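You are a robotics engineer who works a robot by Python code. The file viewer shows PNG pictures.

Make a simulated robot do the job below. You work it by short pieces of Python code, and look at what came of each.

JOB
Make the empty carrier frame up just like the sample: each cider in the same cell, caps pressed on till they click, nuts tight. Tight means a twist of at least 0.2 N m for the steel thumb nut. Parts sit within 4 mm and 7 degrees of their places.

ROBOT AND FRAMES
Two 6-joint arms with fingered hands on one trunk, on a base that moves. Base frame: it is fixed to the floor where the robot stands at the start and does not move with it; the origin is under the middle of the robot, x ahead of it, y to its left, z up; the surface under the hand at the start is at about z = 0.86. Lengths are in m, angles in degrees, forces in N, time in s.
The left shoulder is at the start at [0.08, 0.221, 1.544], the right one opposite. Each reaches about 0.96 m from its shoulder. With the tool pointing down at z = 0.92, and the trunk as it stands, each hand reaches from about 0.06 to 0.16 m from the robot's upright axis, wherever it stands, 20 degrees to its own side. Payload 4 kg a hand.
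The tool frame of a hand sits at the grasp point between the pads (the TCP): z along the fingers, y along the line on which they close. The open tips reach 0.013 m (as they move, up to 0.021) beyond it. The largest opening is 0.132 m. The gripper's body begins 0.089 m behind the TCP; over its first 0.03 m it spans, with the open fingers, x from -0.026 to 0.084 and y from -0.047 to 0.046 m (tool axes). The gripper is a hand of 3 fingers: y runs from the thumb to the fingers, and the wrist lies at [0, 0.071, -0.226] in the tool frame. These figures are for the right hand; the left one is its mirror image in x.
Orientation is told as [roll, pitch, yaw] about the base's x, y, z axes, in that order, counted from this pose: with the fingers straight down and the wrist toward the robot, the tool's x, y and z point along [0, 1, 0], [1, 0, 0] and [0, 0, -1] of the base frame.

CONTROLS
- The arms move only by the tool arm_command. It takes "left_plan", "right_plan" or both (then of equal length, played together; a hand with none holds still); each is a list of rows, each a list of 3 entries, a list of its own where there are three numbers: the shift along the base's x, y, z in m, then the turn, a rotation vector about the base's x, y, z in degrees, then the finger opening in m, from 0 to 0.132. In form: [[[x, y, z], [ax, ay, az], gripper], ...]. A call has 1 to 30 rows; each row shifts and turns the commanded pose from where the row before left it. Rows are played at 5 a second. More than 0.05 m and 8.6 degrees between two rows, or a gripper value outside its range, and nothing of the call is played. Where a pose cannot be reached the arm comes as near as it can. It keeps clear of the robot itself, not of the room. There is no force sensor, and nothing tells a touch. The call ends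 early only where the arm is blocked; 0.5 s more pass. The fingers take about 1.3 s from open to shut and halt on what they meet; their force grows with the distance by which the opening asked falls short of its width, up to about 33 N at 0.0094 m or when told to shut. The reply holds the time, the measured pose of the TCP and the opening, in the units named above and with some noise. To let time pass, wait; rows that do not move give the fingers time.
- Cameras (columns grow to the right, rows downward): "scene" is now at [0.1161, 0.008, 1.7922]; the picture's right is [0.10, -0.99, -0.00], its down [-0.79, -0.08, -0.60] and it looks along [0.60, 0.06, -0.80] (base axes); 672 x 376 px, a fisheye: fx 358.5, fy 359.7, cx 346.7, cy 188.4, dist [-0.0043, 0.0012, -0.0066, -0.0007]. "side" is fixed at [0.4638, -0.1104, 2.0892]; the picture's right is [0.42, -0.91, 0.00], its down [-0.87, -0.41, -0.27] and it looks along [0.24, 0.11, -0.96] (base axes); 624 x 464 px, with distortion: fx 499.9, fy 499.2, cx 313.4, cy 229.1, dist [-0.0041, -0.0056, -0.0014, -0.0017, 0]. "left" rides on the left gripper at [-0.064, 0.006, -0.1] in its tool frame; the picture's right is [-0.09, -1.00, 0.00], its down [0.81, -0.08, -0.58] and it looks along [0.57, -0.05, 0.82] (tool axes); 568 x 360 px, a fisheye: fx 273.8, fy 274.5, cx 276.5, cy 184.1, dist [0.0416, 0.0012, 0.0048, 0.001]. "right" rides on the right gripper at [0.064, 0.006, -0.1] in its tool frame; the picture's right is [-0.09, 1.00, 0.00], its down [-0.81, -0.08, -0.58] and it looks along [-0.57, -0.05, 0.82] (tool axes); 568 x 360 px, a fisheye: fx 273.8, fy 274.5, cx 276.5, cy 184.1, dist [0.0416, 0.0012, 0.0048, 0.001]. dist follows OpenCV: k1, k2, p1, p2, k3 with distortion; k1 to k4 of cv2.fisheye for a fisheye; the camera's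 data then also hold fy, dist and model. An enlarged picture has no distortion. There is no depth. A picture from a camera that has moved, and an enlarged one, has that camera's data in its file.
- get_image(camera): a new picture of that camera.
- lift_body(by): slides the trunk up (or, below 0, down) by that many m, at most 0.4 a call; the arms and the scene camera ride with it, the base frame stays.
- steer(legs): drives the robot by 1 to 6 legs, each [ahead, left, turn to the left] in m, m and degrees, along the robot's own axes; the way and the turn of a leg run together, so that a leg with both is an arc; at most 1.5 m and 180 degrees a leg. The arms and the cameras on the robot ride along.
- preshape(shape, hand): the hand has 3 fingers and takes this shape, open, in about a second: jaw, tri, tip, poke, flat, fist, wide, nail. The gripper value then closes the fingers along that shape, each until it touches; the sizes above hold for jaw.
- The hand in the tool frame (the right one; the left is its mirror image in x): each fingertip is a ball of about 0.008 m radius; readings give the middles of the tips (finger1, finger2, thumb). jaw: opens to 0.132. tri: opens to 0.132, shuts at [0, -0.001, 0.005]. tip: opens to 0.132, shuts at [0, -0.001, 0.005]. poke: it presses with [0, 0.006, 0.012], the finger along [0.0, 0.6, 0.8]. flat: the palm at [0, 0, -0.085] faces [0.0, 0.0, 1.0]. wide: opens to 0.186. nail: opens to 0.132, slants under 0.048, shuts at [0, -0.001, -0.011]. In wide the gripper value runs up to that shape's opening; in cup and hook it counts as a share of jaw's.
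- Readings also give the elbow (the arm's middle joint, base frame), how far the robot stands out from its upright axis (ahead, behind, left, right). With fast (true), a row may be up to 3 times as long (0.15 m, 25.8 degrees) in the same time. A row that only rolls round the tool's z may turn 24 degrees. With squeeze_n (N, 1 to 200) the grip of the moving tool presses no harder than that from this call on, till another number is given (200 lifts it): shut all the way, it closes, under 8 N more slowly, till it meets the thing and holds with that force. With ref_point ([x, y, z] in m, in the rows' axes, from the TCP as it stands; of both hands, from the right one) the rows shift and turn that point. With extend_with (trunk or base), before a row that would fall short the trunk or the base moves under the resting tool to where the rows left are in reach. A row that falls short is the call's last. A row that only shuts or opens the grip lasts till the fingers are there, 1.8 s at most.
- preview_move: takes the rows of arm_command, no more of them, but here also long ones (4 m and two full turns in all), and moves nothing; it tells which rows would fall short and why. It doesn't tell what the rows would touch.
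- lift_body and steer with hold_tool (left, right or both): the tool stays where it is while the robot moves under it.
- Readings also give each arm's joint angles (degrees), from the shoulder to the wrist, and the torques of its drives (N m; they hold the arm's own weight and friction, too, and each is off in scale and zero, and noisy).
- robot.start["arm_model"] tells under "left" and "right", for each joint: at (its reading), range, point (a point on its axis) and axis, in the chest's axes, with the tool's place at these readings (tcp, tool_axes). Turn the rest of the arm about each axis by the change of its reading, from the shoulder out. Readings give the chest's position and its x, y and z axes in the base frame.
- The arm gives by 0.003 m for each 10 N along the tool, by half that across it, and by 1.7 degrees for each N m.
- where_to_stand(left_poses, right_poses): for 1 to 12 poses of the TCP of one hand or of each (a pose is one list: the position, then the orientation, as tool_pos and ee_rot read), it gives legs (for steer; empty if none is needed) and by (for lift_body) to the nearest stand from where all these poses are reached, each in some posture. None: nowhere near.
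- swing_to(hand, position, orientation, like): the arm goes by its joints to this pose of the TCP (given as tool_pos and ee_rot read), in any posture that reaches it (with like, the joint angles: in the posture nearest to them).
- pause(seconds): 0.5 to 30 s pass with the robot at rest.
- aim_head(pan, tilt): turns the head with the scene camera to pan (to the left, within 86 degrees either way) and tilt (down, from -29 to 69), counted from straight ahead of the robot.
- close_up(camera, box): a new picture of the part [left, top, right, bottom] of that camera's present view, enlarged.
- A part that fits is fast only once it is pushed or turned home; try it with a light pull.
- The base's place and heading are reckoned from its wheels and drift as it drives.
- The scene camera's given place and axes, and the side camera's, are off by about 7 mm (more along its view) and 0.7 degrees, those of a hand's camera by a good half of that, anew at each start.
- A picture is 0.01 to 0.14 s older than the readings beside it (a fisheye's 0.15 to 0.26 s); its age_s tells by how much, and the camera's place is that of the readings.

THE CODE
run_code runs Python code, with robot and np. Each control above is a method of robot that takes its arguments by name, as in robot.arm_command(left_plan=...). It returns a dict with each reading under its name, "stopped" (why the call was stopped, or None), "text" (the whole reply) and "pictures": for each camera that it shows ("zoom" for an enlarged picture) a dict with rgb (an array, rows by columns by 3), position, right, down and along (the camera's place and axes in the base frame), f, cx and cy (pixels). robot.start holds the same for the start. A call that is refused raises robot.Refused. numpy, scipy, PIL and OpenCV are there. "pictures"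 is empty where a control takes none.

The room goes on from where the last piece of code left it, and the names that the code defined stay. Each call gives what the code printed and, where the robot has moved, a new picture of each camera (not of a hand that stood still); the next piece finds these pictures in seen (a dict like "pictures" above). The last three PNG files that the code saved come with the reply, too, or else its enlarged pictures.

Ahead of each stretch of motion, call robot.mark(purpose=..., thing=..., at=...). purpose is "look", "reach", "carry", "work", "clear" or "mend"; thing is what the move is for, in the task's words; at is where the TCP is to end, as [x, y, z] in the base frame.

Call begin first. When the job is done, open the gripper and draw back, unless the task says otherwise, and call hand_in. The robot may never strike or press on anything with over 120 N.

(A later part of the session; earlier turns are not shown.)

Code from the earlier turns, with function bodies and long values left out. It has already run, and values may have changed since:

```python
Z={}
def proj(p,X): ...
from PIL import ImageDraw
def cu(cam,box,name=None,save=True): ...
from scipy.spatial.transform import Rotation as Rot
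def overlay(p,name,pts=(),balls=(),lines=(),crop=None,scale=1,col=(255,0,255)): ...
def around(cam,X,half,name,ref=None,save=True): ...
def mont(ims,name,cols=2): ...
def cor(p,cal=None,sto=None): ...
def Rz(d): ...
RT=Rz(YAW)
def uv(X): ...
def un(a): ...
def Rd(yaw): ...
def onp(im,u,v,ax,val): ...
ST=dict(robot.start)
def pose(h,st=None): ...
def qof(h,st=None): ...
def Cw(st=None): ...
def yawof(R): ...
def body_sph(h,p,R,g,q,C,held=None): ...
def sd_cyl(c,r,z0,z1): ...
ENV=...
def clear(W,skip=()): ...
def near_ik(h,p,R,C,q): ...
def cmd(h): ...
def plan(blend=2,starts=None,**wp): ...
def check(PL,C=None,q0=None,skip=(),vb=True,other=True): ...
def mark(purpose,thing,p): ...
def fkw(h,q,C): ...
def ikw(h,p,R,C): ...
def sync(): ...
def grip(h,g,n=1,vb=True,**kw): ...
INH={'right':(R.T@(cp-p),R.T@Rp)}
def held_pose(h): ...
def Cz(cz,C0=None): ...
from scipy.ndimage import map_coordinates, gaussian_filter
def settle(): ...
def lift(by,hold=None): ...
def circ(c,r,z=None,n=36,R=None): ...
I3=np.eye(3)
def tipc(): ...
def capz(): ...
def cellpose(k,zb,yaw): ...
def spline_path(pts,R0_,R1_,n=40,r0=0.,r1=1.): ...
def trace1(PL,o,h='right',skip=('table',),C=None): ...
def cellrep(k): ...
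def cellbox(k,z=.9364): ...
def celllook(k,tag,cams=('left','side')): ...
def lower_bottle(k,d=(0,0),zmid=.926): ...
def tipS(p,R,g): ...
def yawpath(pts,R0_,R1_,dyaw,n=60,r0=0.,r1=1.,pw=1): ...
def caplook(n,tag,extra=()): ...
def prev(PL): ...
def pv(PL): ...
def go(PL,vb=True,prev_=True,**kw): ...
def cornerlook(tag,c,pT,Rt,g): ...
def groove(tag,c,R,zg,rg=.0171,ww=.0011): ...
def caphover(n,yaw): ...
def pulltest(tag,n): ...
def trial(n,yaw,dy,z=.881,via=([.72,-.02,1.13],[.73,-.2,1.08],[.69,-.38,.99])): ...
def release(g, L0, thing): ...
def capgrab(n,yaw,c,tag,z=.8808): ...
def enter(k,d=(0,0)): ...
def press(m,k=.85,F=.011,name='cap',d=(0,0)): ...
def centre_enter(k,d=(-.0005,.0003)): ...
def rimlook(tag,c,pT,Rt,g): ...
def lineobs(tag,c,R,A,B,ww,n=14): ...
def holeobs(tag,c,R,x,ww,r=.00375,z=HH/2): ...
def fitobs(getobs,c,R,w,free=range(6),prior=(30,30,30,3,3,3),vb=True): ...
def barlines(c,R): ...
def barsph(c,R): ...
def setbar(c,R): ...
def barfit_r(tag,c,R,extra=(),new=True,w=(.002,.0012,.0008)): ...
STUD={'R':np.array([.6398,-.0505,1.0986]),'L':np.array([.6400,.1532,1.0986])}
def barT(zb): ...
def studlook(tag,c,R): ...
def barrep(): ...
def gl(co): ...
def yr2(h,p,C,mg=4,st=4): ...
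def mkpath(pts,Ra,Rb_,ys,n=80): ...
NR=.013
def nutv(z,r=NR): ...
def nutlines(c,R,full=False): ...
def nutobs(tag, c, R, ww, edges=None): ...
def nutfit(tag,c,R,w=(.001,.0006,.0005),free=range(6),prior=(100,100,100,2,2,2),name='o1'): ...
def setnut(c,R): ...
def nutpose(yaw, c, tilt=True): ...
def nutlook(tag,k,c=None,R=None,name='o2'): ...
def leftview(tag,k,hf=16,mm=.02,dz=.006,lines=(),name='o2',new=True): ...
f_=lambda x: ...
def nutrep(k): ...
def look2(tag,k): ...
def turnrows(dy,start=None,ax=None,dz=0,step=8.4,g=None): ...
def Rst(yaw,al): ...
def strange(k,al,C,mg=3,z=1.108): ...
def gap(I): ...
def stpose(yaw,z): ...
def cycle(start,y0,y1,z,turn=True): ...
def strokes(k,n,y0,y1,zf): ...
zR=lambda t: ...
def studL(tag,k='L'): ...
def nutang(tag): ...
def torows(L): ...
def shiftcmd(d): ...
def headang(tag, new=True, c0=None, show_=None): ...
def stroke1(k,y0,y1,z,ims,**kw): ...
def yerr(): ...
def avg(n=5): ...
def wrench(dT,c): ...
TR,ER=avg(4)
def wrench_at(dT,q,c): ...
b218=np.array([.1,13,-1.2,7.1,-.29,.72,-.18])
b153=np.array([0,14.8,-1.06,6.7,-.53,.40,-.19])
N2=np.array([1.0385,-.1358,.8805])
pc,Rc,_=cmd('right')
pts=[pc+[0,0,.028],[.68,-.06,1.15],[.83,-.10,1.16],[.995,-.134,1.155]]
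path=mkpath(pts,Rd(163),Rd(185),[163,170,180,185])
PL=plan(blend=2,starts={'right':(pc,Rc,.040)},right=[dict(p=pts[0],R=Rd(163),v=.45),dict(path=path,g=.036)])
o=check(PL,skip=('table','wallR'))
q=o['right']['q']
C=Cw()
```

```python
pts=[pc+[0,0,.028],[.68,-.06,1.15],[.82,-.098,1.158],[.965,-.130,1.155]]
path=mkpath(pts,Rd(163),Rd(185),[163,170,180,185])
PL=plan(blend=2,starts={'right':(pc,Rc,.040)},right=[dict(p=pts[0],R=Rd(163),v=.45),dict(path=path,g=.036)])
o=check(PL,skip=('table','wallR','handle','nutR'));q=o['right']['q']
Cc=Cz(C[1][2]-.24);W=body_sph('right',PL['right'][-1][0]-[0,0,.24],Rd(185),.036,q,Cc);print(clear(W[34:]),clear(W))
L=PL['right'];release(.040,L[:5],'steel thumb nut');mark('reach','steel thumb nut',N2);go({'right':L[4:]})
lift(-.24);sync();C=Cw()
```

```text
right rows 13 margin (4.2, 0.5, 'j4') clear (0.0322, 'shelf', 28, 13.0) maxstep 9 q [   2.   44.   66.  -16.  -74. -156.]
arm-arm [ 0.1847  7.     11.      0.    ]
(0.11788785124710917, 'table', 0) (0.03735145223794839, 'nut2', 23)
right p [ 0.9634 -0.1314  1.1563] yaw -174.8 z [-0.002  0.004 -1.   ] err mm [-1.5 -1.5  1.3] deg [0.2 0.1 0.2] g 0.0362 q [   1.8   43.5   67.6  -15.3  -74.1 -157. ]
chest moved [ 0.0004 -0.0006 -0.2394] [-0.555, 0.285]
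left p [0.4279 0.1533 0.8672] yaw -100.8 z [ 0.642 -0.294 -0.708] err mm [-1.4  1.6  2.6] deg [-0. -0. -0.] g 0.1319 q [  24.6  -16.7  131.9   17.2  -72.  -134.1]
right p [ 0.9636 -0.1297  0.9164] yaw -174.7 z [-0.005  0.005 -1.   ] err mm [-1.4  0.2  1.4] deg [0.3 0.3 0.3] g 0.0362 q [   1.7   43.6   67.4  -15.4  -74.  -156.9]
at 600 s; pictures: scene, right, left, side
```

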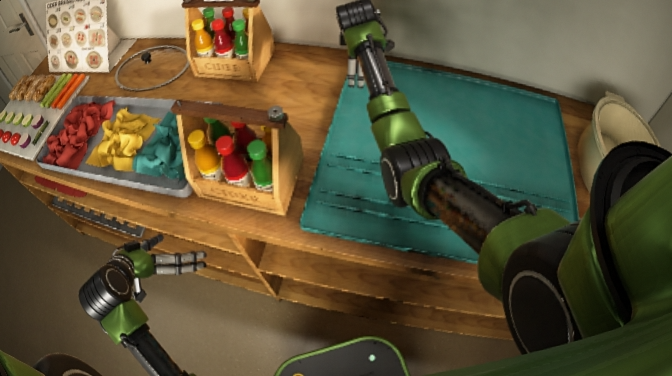

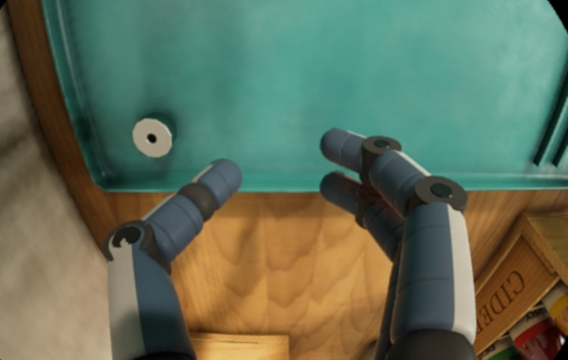

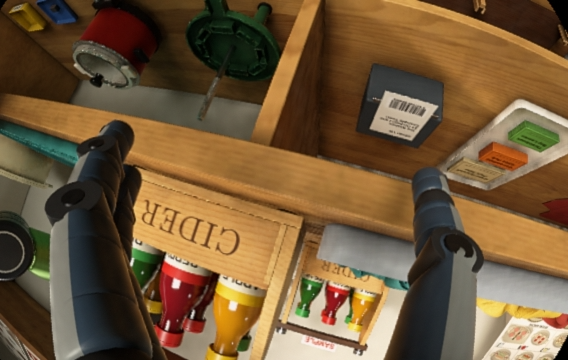

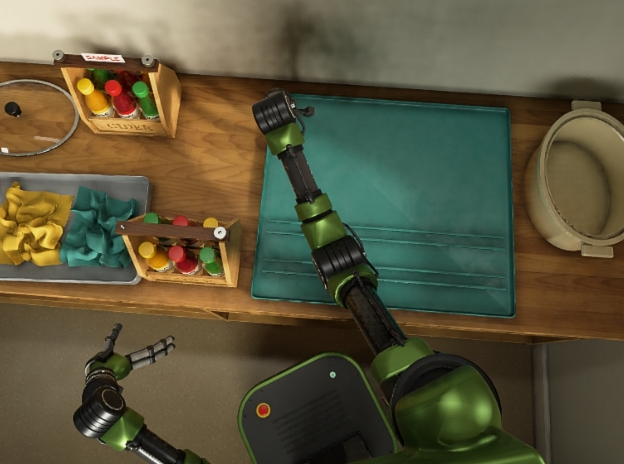

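```python
cu('right',[112,97,192,177],'rN2a',False)
def nutfind(tag,c0,zfix=True,rng=.005,name=None):
    P=cor(Z[tag]);G=gaussian_filter(np.sqrt(P['rgb'].astype(float)),(1.5,1.5,0));gy,gx=np.gradient(G,axis=(0,1));o_=uv(P['position'])
    V=nutv(0,NR-.0002);t=np.linspace(.12,.88,7);E=np.concatenate([V[i]+(V[i+1]-V[i])*t[:,None] for i in range(12)]);Nn=np.repeat([un(V[i]+V[i+1]) for i in range(12)],7,0)
    def sc(x):
        R=Rz(x[3]);c=np.array(c0)+x[:3];W=E@R.T+c;nw=Nn@R.T
        tw=np.c_[-nw[:,1],nw[:,0],0*nw[:,0]];q=proj(P,W@RT.T);q2=proj(P,(W+tw*.001)@RT.T)-q;q2/=np.linalg.norm(q2,axis=1)[:,None]
        v=np.sqrt(sum((map_coordinates(gx[...,j],[q[:,1],q[:,0]],order=1)*q2[:,1]-map_coordinates(gy[...,j],[q[:,1],q[:,0]],order=1)*q2[:,0])**2 for j in range(3)))
        return -np.mean(np.sqrt(v))
    from scipy.optimize import differential_evolution as de
    x=de(sc,[(-rng,rng),(-rng,rng),(-1e-5,1e-5) if zfix else(-.004,.004),(-2,32)],seed=1,popsize=30,maxiter=80,tol=1e-4,polish=False).x;c=np.array(c0)+x[:3]
    print(tag,'top centre',c.round(4),'angle %.1f'%(x[3]%30));return c,x[3]%30,overlay(P,None,lines=nutlines(c-[0,0,.0052],Rz(x[3])),scale=624/P['rgb'].shape[1],col=(255,0,255))
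c2,a2,I1=nutfind('rN2a',[1.0385,-.1358,.8807]);nutfind('rN2a',c2,False,.003);nutfind('siN2x',[1.0385,-.1358,.8807])
around('side',RT@STUD['R'],14,'siNR',save=False);cR,aR,I2=nutfind('siNR',np.r_[STUD['R'][:2],1.1037])
mont([I1,I2,studL('S5L').resize((624,624))],'o1',3)
```

```text
rN2a top centre [ 1.0402 -0.1338  0.8807] angle 20.9
rN2a top centre [ 1.0384 -0.1355  0.8836] angle 20.8
siN2x top centre [ 1.0387 -0.1356  0.8807] angle 21.1
siNR top centre [ 0.6405 -0.0493  1.1037] angle 1.0
at 600 s; pictures: o1.png
```

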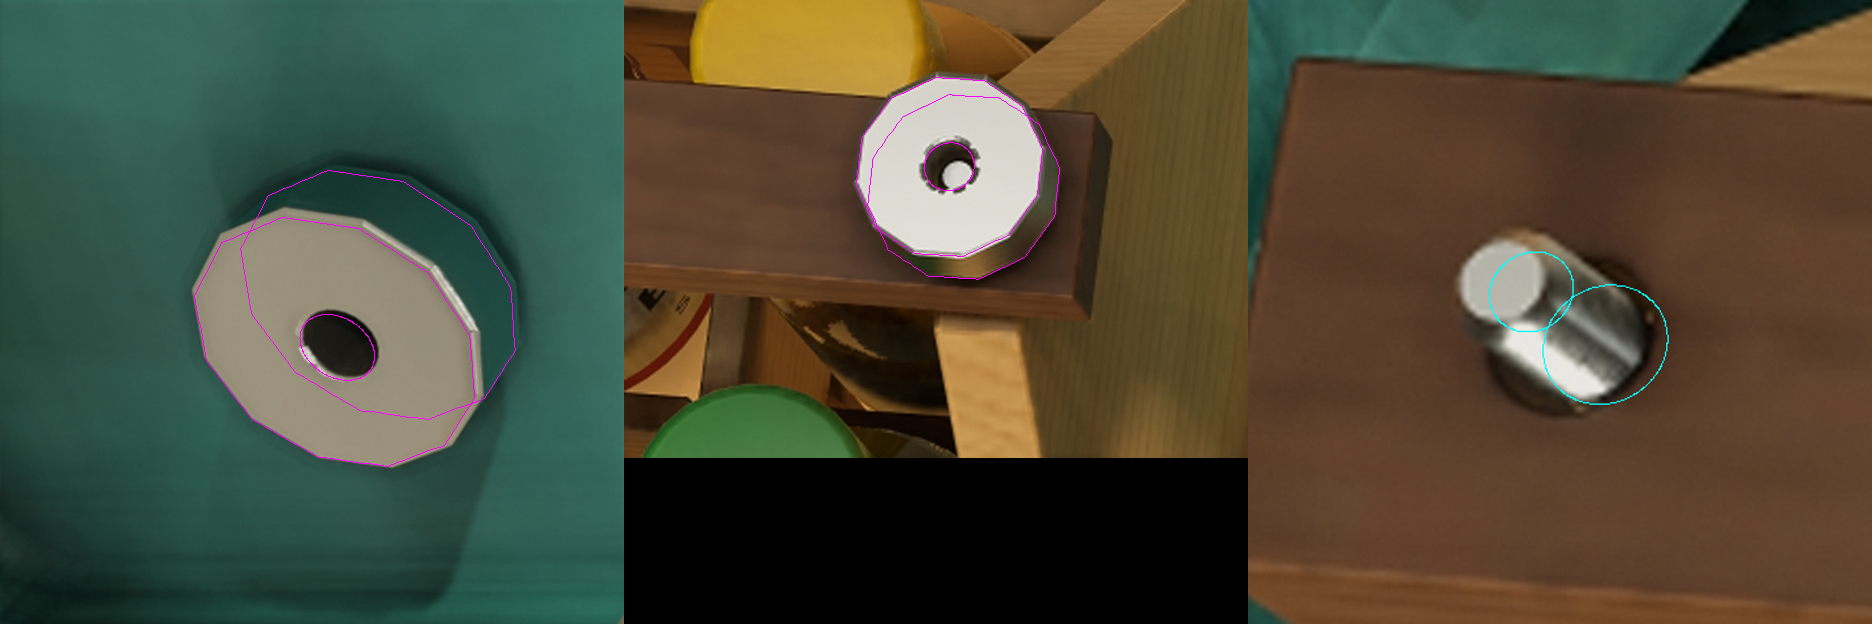

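```python
STUD={'R':np.array([.6405,-.0493,1.0986]),'L':np.array([.6406,.1547,1.0986])}
pg=np.array([1.0415,-.1357,.8805])
PL=plan(blend=1,right=[dict(p=pg+[-.004,0,.029],R=Rd(182),v=.7),dict(p=pg+[0,0,.018],v=.3),dict(p=pg,v=.22)])
o=check(PL,skip=('table',));trace1(PL,o)
if o['right']['mg'][0]>3 and o['right']['cl'][0]>.002:
    go(PL);print(ST['right_fingertips'],ST['right_joint torques'])
    cu('right',[225,115,345,235],'rN2b',False);c2,a2,I1=nutfind('rN2b',[1.0385,-.1356,.882],False,.003);p_,R_=pose('right');print(R_.T@(c2-p_));I1.save('o1.png')
```

```text
right rows 7 margin (15.5, 7.0, 'j2') clear (0.0049, 'nut2', 15, 6.0) maxstep 13 q [   5.   61.   27.  -19.  -53. -150.]
arm-arm [ 0.3409 40.     40.      0.    ]
0 [ 0.965 -0.13   0.915] yaw 185 g 0.036 37.4 nut2 23 zmin 0.902
1 [ 0.977 -0.131  0.914] yaw 185 g 0.036 28.2 nut2 23 zmin 0.902
2 [ 1.003 -0.133  0.912] yaw 183 g 0.036 17.6 nut2 23 zmin 0.900
3 [ 1.029 -0.135  0.91 ] yaw 182 g 0.036 15.4 nut2 23 zmin 0.897
4 [ 1.04  -0.136  0.902] yaw 182 g 0.036 12.8 nut2 7 zmin 0.889
5 [ 1.042 -0.136  0.892] yaw 182 g 0.036 6.3 nut2 15 zmin 0.880
6 [ 1.042 -0.136  0.884] yaw 182 g 0.036 4.9 nut2 15 zmin 0.872
7 [ 1.042 -0.136  0.88 ] yaw 182 g 0.036 4.9 nut2 15 zmin 0.868
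right p [ 1.0402 -0.1356  0.8809] yaw -177.7 z [-0.002  0.001 -1.   ] err mm [-1.3  0.1  0.4] deg [0.  0.1 0.3] g 0.0362 q [   4.8   59.7   30.5  -18.4  -54.  -150.4]
[[0.0123, 0.0257, 0.0064], [-0.0121, 0.0257, 0.0047], [0.0, -0.0274, 0.004]] [0.06, 25.04, -1.55, 7.38, -0.2, 0.46, -0.01]
rN2b top centre [ 1.0402 -0.1366  0.8825] angle 21.1
[ 0.001   0.     -0.0016]
at 602 s; pictures: scene, right, side, o1.png
```

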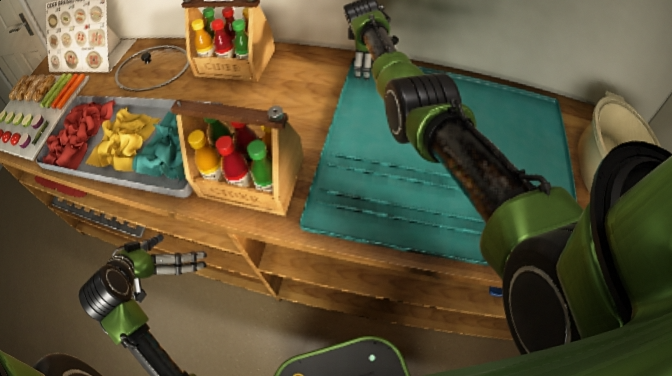

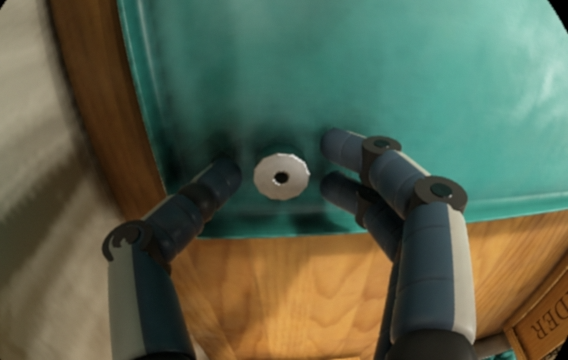

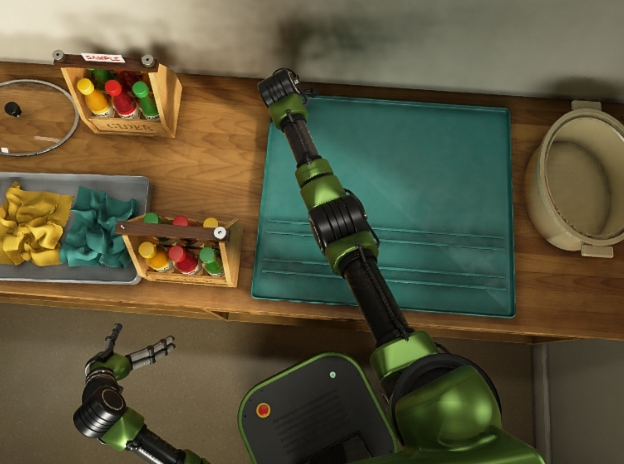

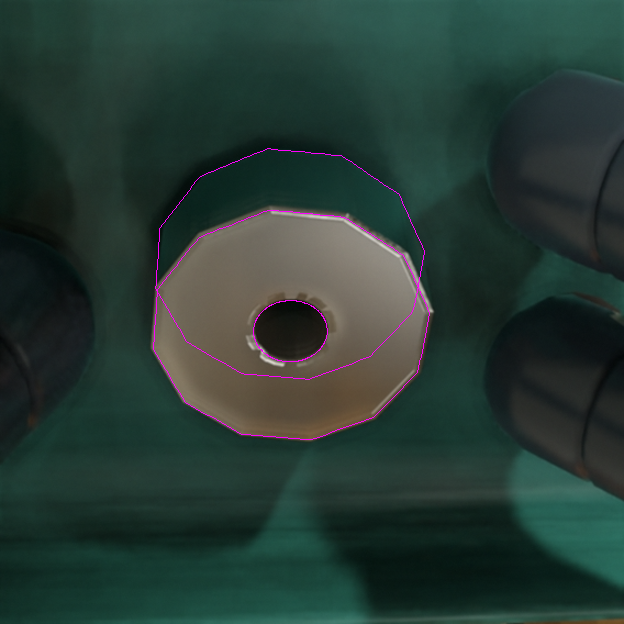

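```python
grip('right',0,squeeze_n=20);ENV.pop('nut2',None)
cu('right',[235,125,335,225],'rN2c',False);p_,R_=pose('right');c2,a2,I1=nutfind('rN2c',p_+R_@[0,.0019,-.0016],False,.003);print(R_.T@(c2-p_),tipc())
if .015<ST['right_grip_width']<.023:
    mark('carry','steel thumb nut',np.r_[STUD['L'][:2],1.108])
    pc,Rc,_=cmd('right')
    go(plan(blend=1,right=[dict(p=pc+[0,0,.014],v=.25),dict(p=pc+[-.015,.001,.028],v=.5),dict(p=np.array([.955,-.125,.912]),R=Rd(185),v=.7)]))
    cu('right',[235,125,335,225],'rN2d',False);p_,R_=pose('right');c2,a2,I2=nutfind('rN2d',p_+R_@[0,.0019,-.0016],False,.003);print(R_.T@(c2-p_),tipc());mont([I1,I2],'o1')
```

```text
right p [ 1.0403 -0.1357  0.8807] yaw -177.7 z [-0.002  0.001 -1.   ] err mm [-1.2  0.   0.2] deg [0.  0.1 0.3] g 0.0171 q [   4.9   59.7   30.5  -18.4  -54.  -150.4]
  tips [[0.0121, 0.0132, 0.0047], [-0.0123, 0.0161, 0.0042], [0.0002, -0.0178, 0.0031]]
rN2c top centre [ 1.0403 -0.1361  0.8818] angle 22.2
[ 0.0004  0.     -0.0011] (array([-0.0018,  0.0007]), np.float64(0.01863680455957697), np.float64(0.020491803278688544))
right p [ 0.9528 -0.1267  0.9129] yaw -174.6 z [-0.004 -0.    -1.   ] err mm [-2.1 -1.7  0.9] deg [-0.   0.2  0.4] g 0.0175 q [   0.9   42.2   69.5  -15.9  -74.9 -156.5]
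rN2d top centre [ 0.9525 -0.125   0.9118] angle 29.1
[-0.0017  0.0001  0.0011] (array([-0.0009,  0.0008]), np.float64(0.017633699828273643), np.float64(-0.012499999999999997))
at 605 s; pictures: scene, right, side, o1.png
```

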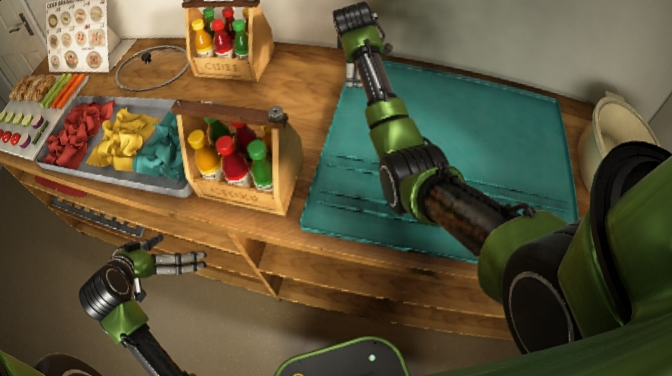

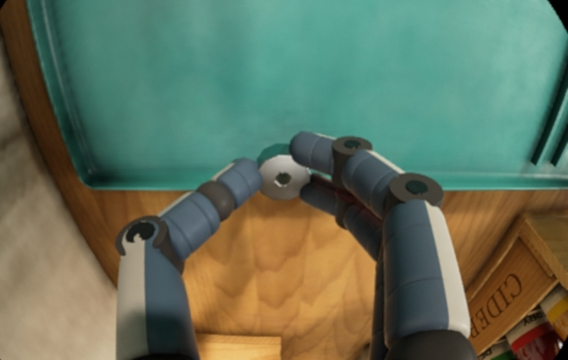

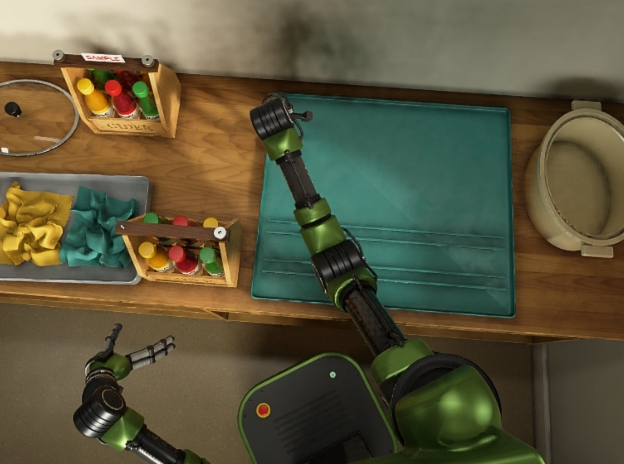

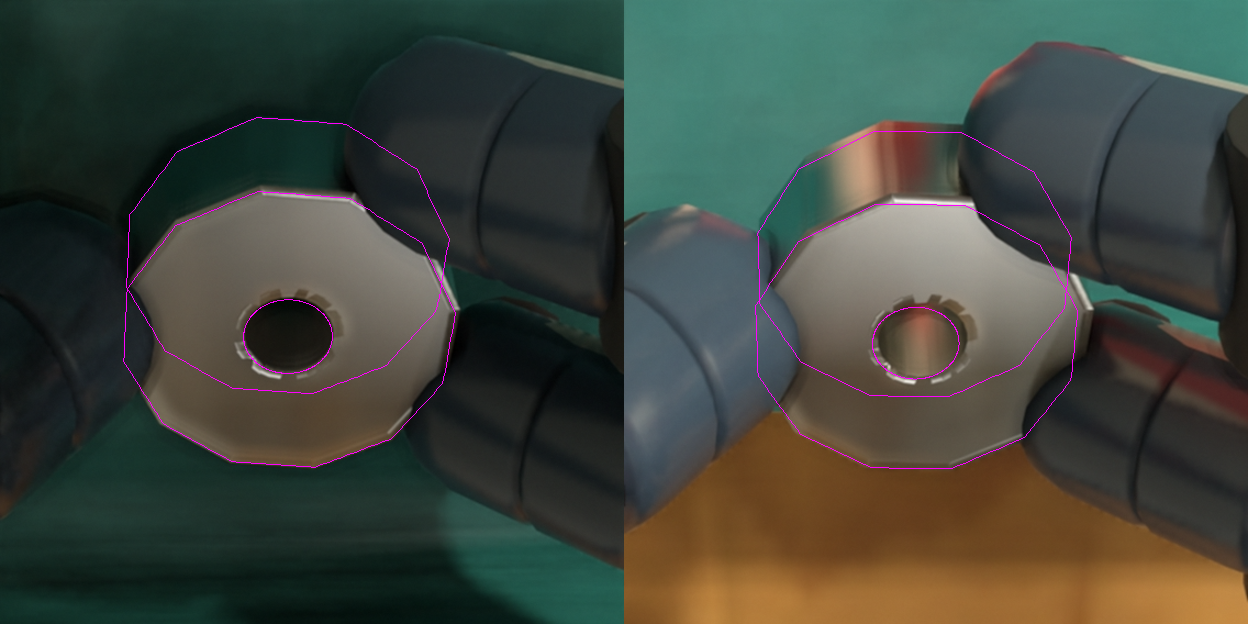

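```python
lift(.24);sync();C=Cw()
cu('right',[235,125,335,225],'rN2e',False);p_,R_=pose('right');print(ST['right_fingertips'],tipc())
cn=p_+R_@[-.0005,.0008,.0045];cn,Rn=nutfit('rN2e',cn,Rz(29+yawof(R_)%360-185.4))
print(strange('L',0,C),strange('L',0,C,z=1.125))
```

```text
chest moved [0.     0.0005 0.2403] [-0.795, 0.045]
left p [0.4289 0.1536 1.1071] yaw -100.8 z [ 0.643 -0.294 -0.707] err mm [-0.4  1.9  2.4] deg [-0.  -0.1 -0. ] g 0.1319 q [  24.7  -16.8  131.9   17.2  -71.9 -134.2]
right p [ 0.9532 -0.1269  1.1522] yaw -174.7 z [-0.006 -0.    -1.   ] err mm [-1.8 -1.9  0.2] deg [-0.   0.4  0.3] g 0.0176 q [   0.9   42.2   69.3  -15.8  -75.  -156.5]
[[0.0121, 0.0127, 0.0051], [-0.0119, 0.0146, 0.0054], [0.0001, -0.0168, 0.0035]] (array([-0.0009,  0.0008]), np.float64(0.017633699828273643), np.float64(-0.012499999999999997))
{'rN2e': 35} med 0.02
nut c [ 0.9528 -0.1278  1.1494] axis [-0.032  0.034  0.999] in tool [0.0009 0.0005 0.0028] axis in tool [-0.037  0.035 -0.999]
[(132, [-39.0, 64.0, 20.0, -36.0, -102.0, -65.0]), (234, [-35.0, 36.0, 72.0, -8.0, -69.0, -169.0])] [(128, [-39.0, 64.0, 22.0, -35.0, -106.0, -63.0]), (234, [-35.0, 37.0, 74.0, -8.0, -72.0, -169.0])]
at 610 s; pictures: scene, right, left, side, o1.png
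```

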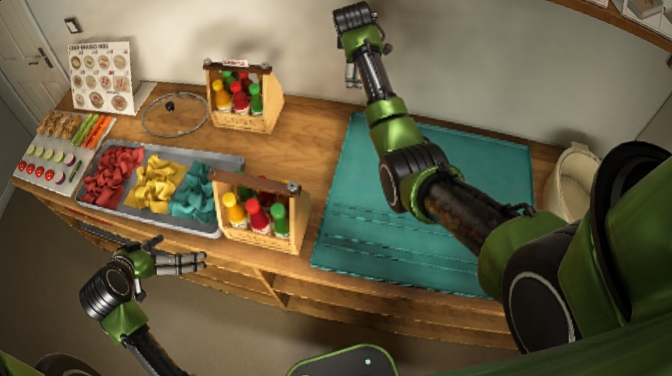

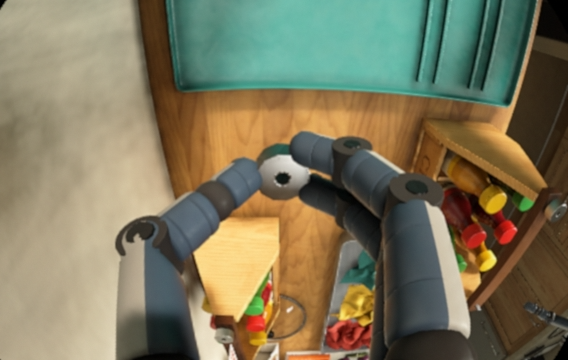

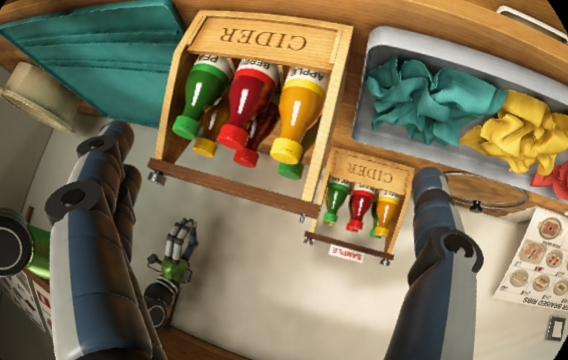

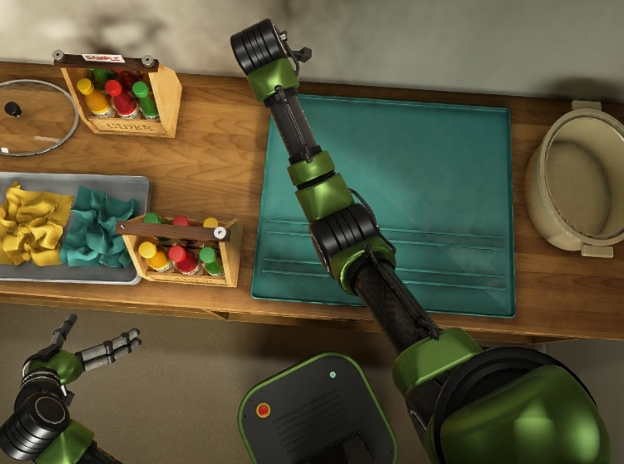

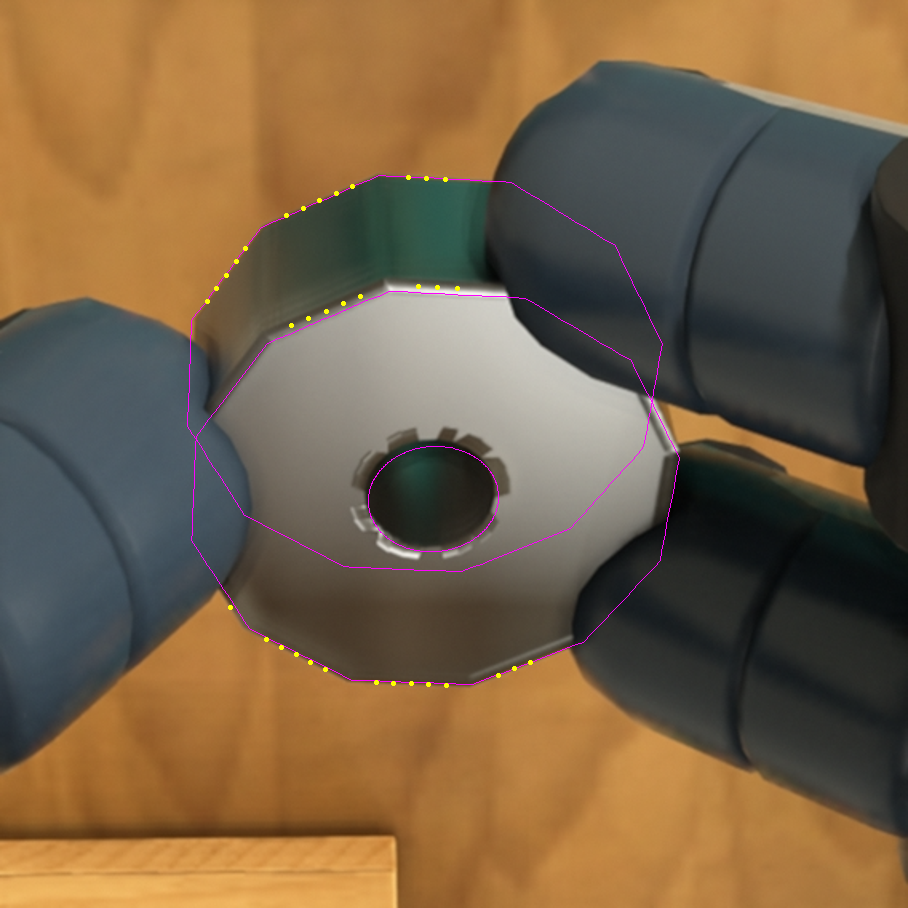

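```python
a=R_@un(np.array([-.012,.025,-1]));Rn=Rot.from_rotvec(np.cross(Rn[:,2],a)).as_matrix()@Rn
setnut(p_+R_@[-.0006,.0005,.0055],Rn)
pe,Re=nutpose(229,np.r_[STUD['L'][:2],1.0986+.005+.010]);pe=pe+[.0012,0,0]
pc,Rc,_=cmd('right')
pts=[pc,[.80,.012,1.155],[.675,.125,1.148],pe+[0.002,-.002,.012],pe]
path=mkpath(pts,Rc,Re,[yawof(Rc)%360,203,222,228.5,yawof(Re)%360])
PL=plan(blend=2,right=[dict(path=path[:-8]),dict(path=path[-8:],v=.4)])
o=check(PL,skip=('table',));trace1(PL,o)
if o['right']['mg'][0]>3 and o['aa'][0]>.04 and pv(PL):
    go(PL);settle();nutrep('L');print(ST['right_fingertips'])
    I,e=leftview('leN2f','L',hf=26,mm=.022,name=None)
    cu('right',[235,125,335,225],'rN2f',False);s=STUD['L']
    I2=overlay(cor(Z['rN2f']),None,lines=nutlines(*held_pose('right'))+[circ(s,.003,1.0886)],scale=1.6,col=(0,255,255));mont([I,I2],'o1')
```

```text
right rows 13 margin (8.4, 12.0, 'j5') clear (-0.0009, 'wallL', 34, 13.0) maxstep 4 q [ -35.   38.   71.  -10.  -72. -164.]
arm-arm [ 0.175  7.    11.    13.   ]
0 [ 0.955 -0.125  1.152] yaw 185 g 0.000 41.4 shelf 28 zmin 1.132
1 [ 0.947 -0.118  1.152] yaw 186 g 0.000 47.2 shelf 28 zmin 1.133
2 [ 0.924 -0.098  1.153] yaw 188 g 0.000 64.7 shelf 28 zmin 1.133
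3 [ 0.892 -0.069  1.153] yaw 192 g 0.000 91.4 shelf 28 zmin 1.134
4 [ 0.859 -0.041  1.154] yaw 196 g 0.000 119.3 shelf 28 zmin 1.134
5 [ 0.827 -0.012  1.154] yaw 200 g 0.000 147.7 shelf 28 zmin 1.135
6 [0.795 0.017 1.155] yaw 204 g 0.000 131.3 handle 13 zmin 1.136
7 [0.763 0.046 1.155] yaw 208 g 0.000 106.1 handle 14 zmin 1.136
8 [0.73  0.075 1.154] yaw 213 g 0.000 80.7 handle 15 zmin 1.135
9 [0.699 0.104 1.151] yaw 218 g 0.000 58.4 handle 15 zmin 1.132
10 [0.669 0.131 1.144] yaw 224 g 0.000 36.6 wallL 34 zmin 1.125
11 [0.65  0.148 1.133] yaw 227 g 0.000 14.1 wallL 34 zmin 1.114
12 [0.643 0.154 1.123] yaw 229 g 0.000 3.3 wallL 34 zmin 1.104
13 [0.643 0.155 1.119] yaw 229 g 0.000 -0.9 wallL 34 zmin 1.100
right p [0.6402 0.1519 1.1196] yaw -130.7 z [-0.028 -0.011 -1.   ] err mm [-2.5 -2.8  0.5] deg [-0.   0.2  0.3] g 0.0176 q [ -34.5   37.4   72.5   -9.7  -72.5 -164. ]
collar bottom - stud top mm [-1.4 -2.7  5.4] lean deg [0.2 0. ] hand err [-2.6 -2.7  0.4] torq [-0.34, 21.97, -0.92, 7.37, -0.15, 0.59, -0.19]
[[0.0121, 0.0127, 0.0051], [-0.0119, 0.0146, 0.0054], [0.0001, -0.0168, 0.0035]]
cam [0.316 0.176 1.133] dist 0.325 look [ 0.998 -0.065  0.   ] right [-0.065 -0.998  0.   ]
at 614 s; pictures: scene, right, side, o1.png
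```

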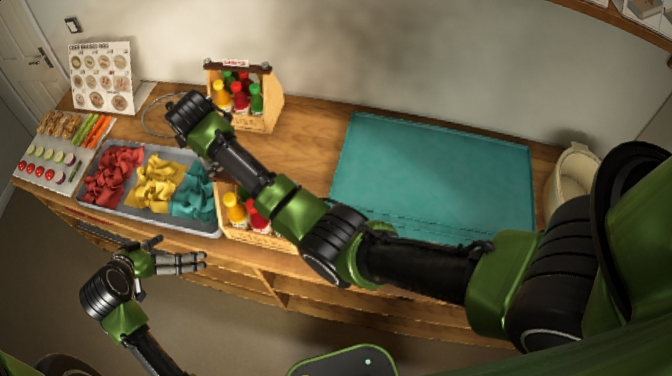

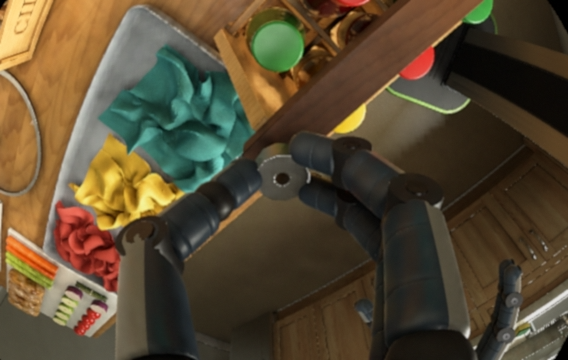

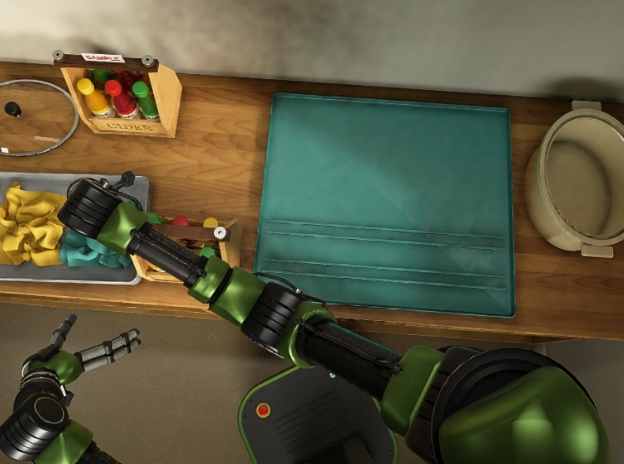

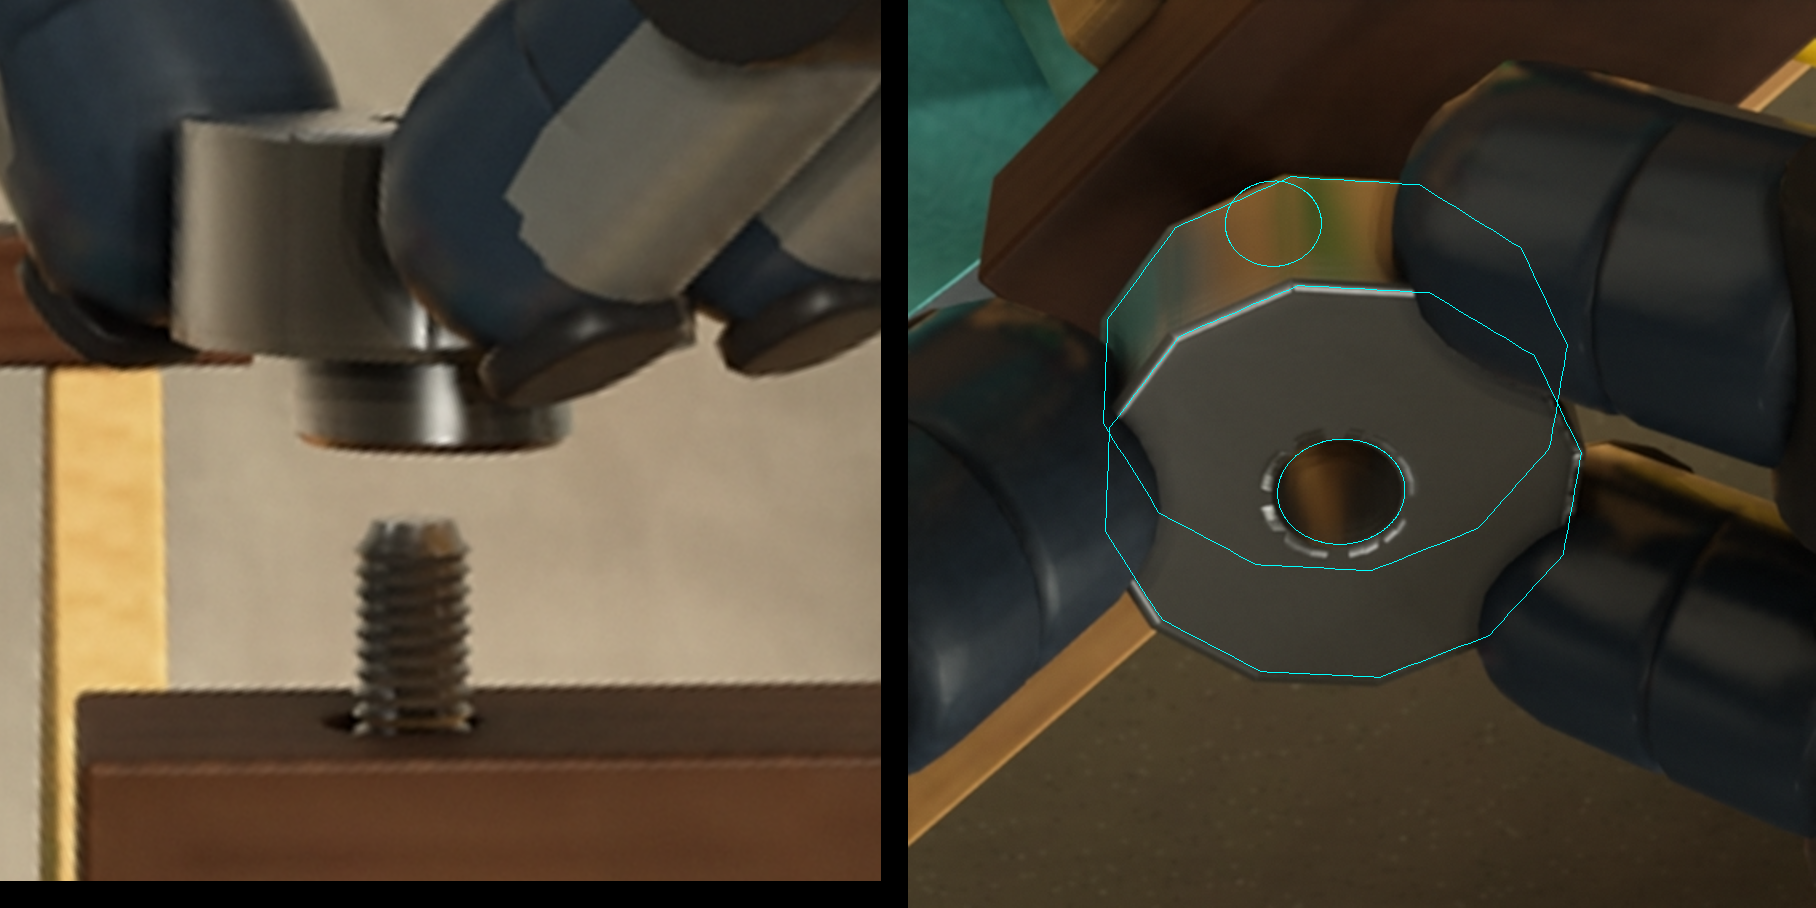

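```python
def baru(tag,k,zt=1.0886,vr=(-.03,.012),ww=.003,name=None):
    s=STUD[k];c=np.r_[s[0]-.0007,s[1],zt];out=[];P=cor(Z[tag]);pts=[]
    for sg in(-1,1):
        ob=lineobs(tag,c,I3,(sg*.013,vr[0],0),(sg*.013,vr[1],0),ww,20);U=[onp(tag,*T,2,zt) for _,T,_ in ob];out.append(np.array(U));pts+=[T for _,T,_ in ob]
        print(sg,(np.array(U)[:,0]*1000).round(1))
    I=overlay(P,None,scale=1.5);d=ImageDraw.Draw(I)
    for a,b in(np.array(pts)+.5)*1.5-.5: d.ellipse([a-2,b-2,a+2,b+2],fill=(0,255,255))
    return I
cu('right',[225,85,345,205],'rN2g',False)
I1=baru('rN2g','L',vr=(-.04,.012));I2=baru('siS5L','L',vr=(-.02,.012),ww=.002);mont([I1,I2],'o1')
print('nut top',onp('rN2f',f_(1340-908),f_(492),2,1.0986+(521-118)/2e4))
```

```text
-1 [625.8 625.8 625.8 625.7 625.7 625.8 627.6 627.2 626.5 625.2 625.7 624.5 627.6 627.  628.9 624.3 623.9 626.2 627.8]
1 [655.4 651.4 655.4 655.4 651.4 651.4 655.4 655.4 655.4 655.4 655.5 655.5 655.5 655.4 655.3 655.3 655.3 655.3 654.7]
-1 [628.1 627.9 628.1 628.  628.  628.1 628.  628.1 628.  628.1 628.  628.  628.  628.  628.1 627.7 627.6 628.1 628.1]
1 [653.  653.2 653.1 653.6 653.5 653.4 653.5 653.4 653.5 654.7 654.  653.5 653.4 653.4 653.4 653.4 653.5 653.4 653.5 653.4]
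nut top [0.6389 0.1524 1.1187]
at 614 s; pictures: o1.png
```

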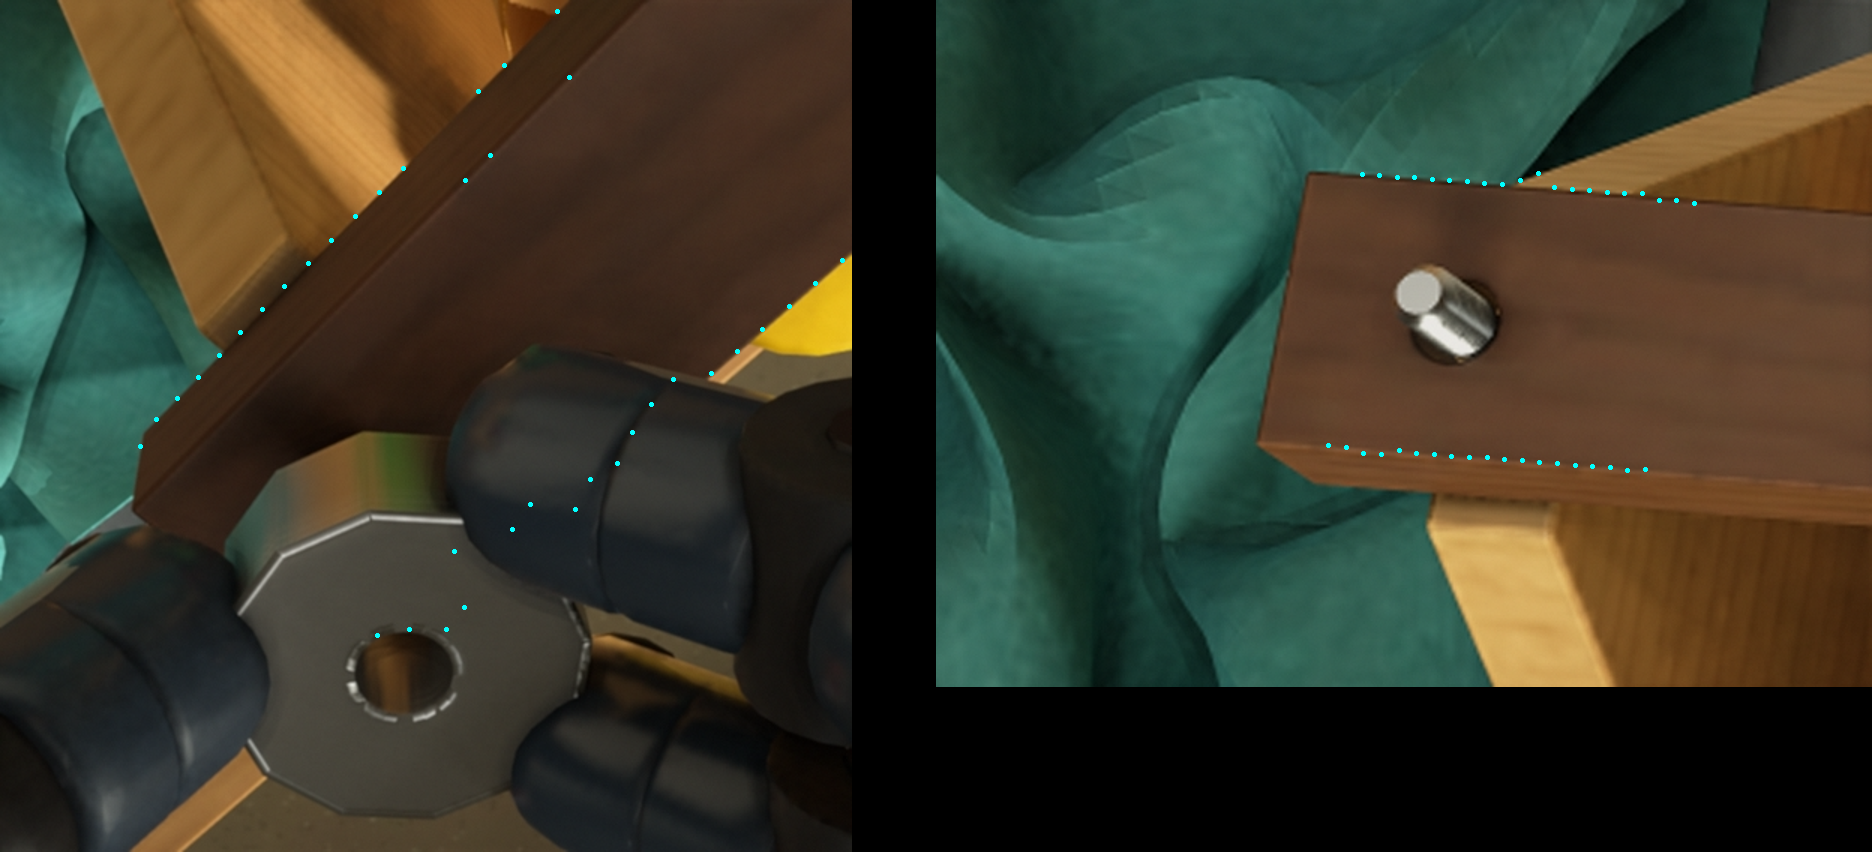

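```python
a=un(np.array([-np.radians(1.8),-np.radians(1.5),1.]));cb=STUD['L']+[.0003,-.00093,.00385]
c_,Rn=held_pose('right');Rn=Rot.from_rotvec(np.cross(Rn[:,2],a)).as_matrix()@Rn
INH0=INH['right'];setnut(cb+a*.010,Rn)
pe,Re=nutpose(231,np.r_[STUD['L'][:2],1.0986+.0005+.010]);p_,R_=pose('right');pc,Rc,_=cmd('right');d=pe-p_;Rt_=Re@R_.T@Rc;print(d,INH['right'][0],INH0[0])
go({'right':[(pc,Rc,0),(pc+d*[1,1,.5],Rt_,0),(pc+d,Rt_,0)]});nutrep('L')
I,e=leftview('leN2g','L',hf=26,mm=.022,name=None)
cu('right',[225,85,345,205],'rN2h',False);I1=baru('rN2h','L',vr=(-.04,-.02),ww=.002);mont([I,I1],'o1')
```

```text
[ 0.0003  0.0014 -0.0033] [-0.0005 -0.0016  0.007 ] [-0.0006  0.0005  0.0055]
right p [0.6427 0.1534 1.1173] yaw -128.9 z [-0.061 -0.043 -0.997] err mm [-0.3 -2.7  1.5] deg [-0.2  0.3  0.3] g 0.0176 q [ -33.8   39.3   69.1   -7.3  -73.1 -166.2]
collar bottom - stud top mm [ 2.2 -0.1  1.6] lean deg [0.1 0.2] hand err [-0.3 -2.7  1.5] torq [0.39, 21.8, -0.91, 8.47, -0.17, 0.68, -0.33]
cam [0.316 0.175 1.133] dist 0.325 look [ 0.998 -0.064  0.   ] right [-0.064 -0.998  0.   ]
-1 [626.3 626.3 626.3 626.3 626.3 626.3 626.3 626.3 626.4 626.4 626.5 626.3 628.  628.9 625.4 626. ]
1 [652.1 652.1 652.1 652.1 652.1 652.1 652.1 652.  652.  652.1 652.  652.  652.  652.  652.  652.  652.1 652.1 652.  652.1]
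at 615 s; pictures: scene, side, o1.png
```

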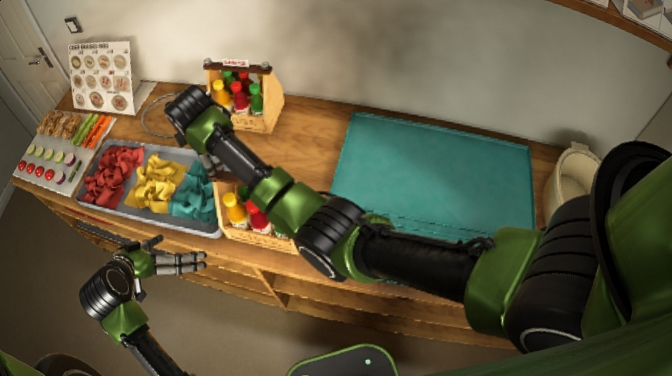

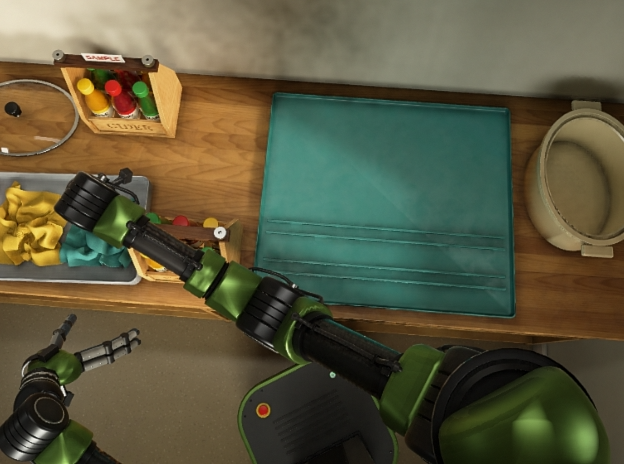

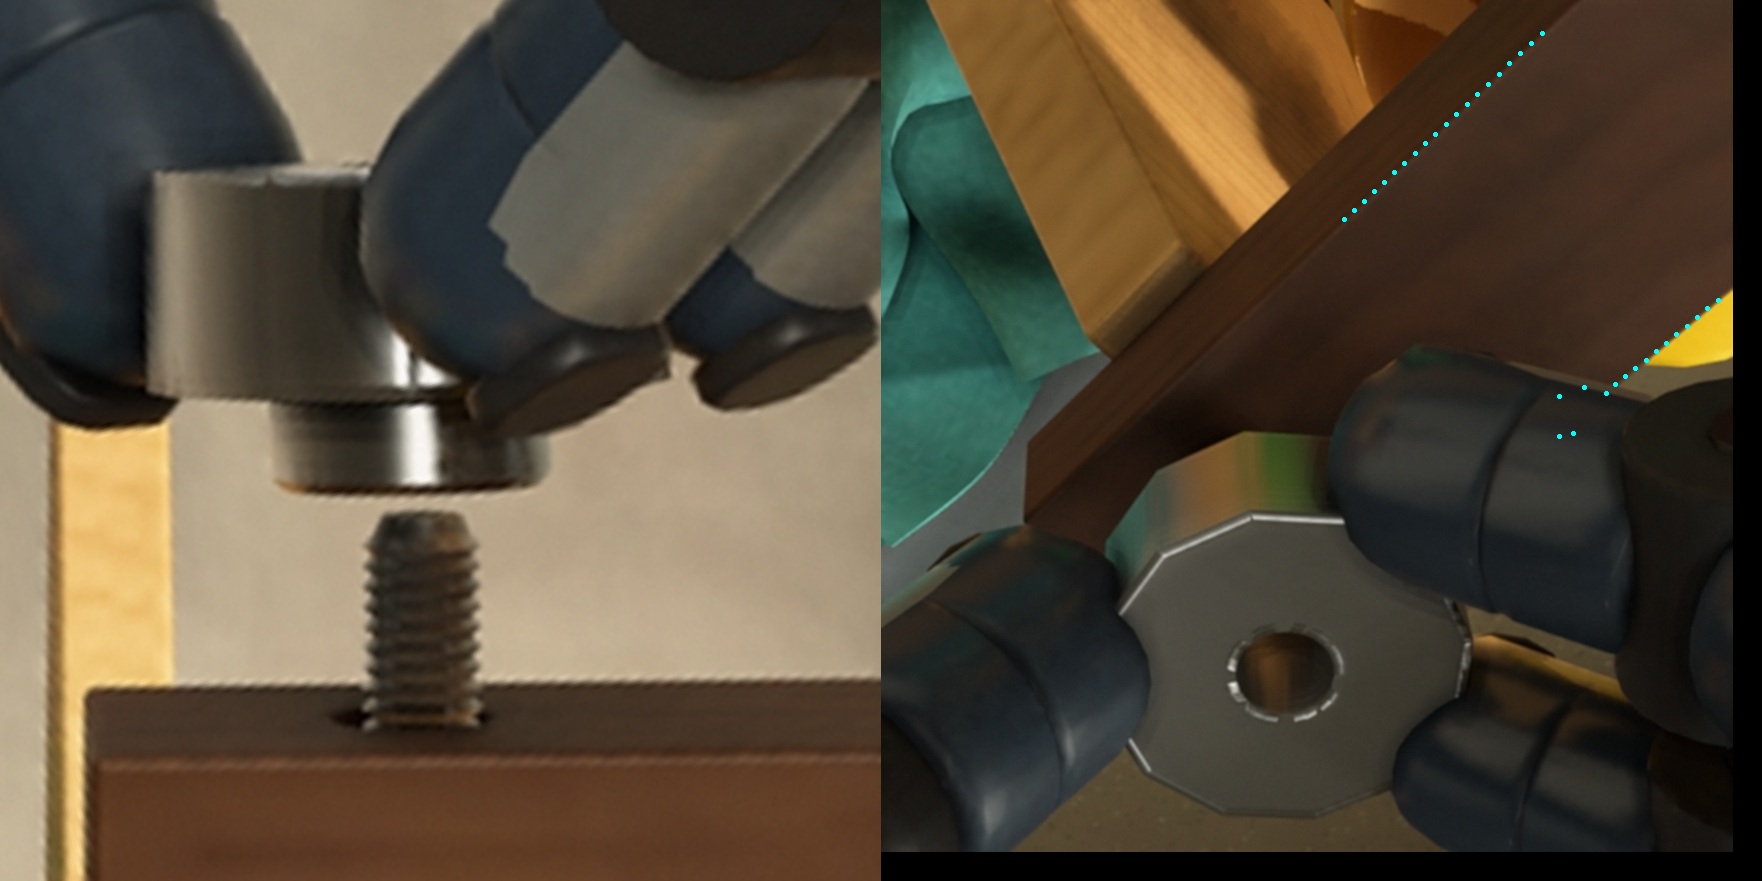

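```python
nt=onp('rN2h',(405+.5)/1.5-.5,(674+.5)/1.5-.5,2,1.0986+(515-166)/2e4);print(nt,'u off',(nt[0]-.6397)*1000)
```

```text
[0.641  0.1541 1.116 ] u off 1.278188203554853
at 615 s; pictures: none, as the robot has not moved
```

```python
pc,Rc,_=cmd('right');d=np.array([-.0009,-.0004,0]);z0=(pose('right')[0]-pc)[2]
go({'right':[(pc,Rc,0),(pc+d-[0,0,.0008],Rc,0),(pc+d-[0,0,.003],Rc,0),(pc+d-[0,0,.0055],Rc,0)]},vb=False);nutrep('L')
I,e=leftview('leN2h','L',hf=26,mm=.022,name=None)
cu('right',[225,85,345,205],'rN2i',False);I1=baru('rN2i','L',vr=(-.04,-.02),ww=.002);mont([I,I1],'o1')
```

```text
collar bottom - stud top mm [-0.2 -0.5 -4.9] lean deg [0.3 0.3] hand err [-1.8 -2.7  0.4] torq [0.98, 21.53, -2.07, 6.97, -0.62, 0.84, -0.44]
cam [0.316 0.176 1.133] dist 0.325 look [ 0.998 -0.065  0.   ] right [-0.065 -0.998  0.   ]
-1 [625.9 625.9 625.9 625.9 625.9 625.9 625.9 626.6 628.1 625.7 625.8 627.1 628.9]
1 [651.3 651.3 651.3 651.3 651.3 651.3 651.3 651.3 651.3 651.3 651.3 651.3 651.3 651.3 651.3 651.3 651.3 651.3 651.3 651.3]
at 616 s; pictures: scene, right, side, o1.png
```

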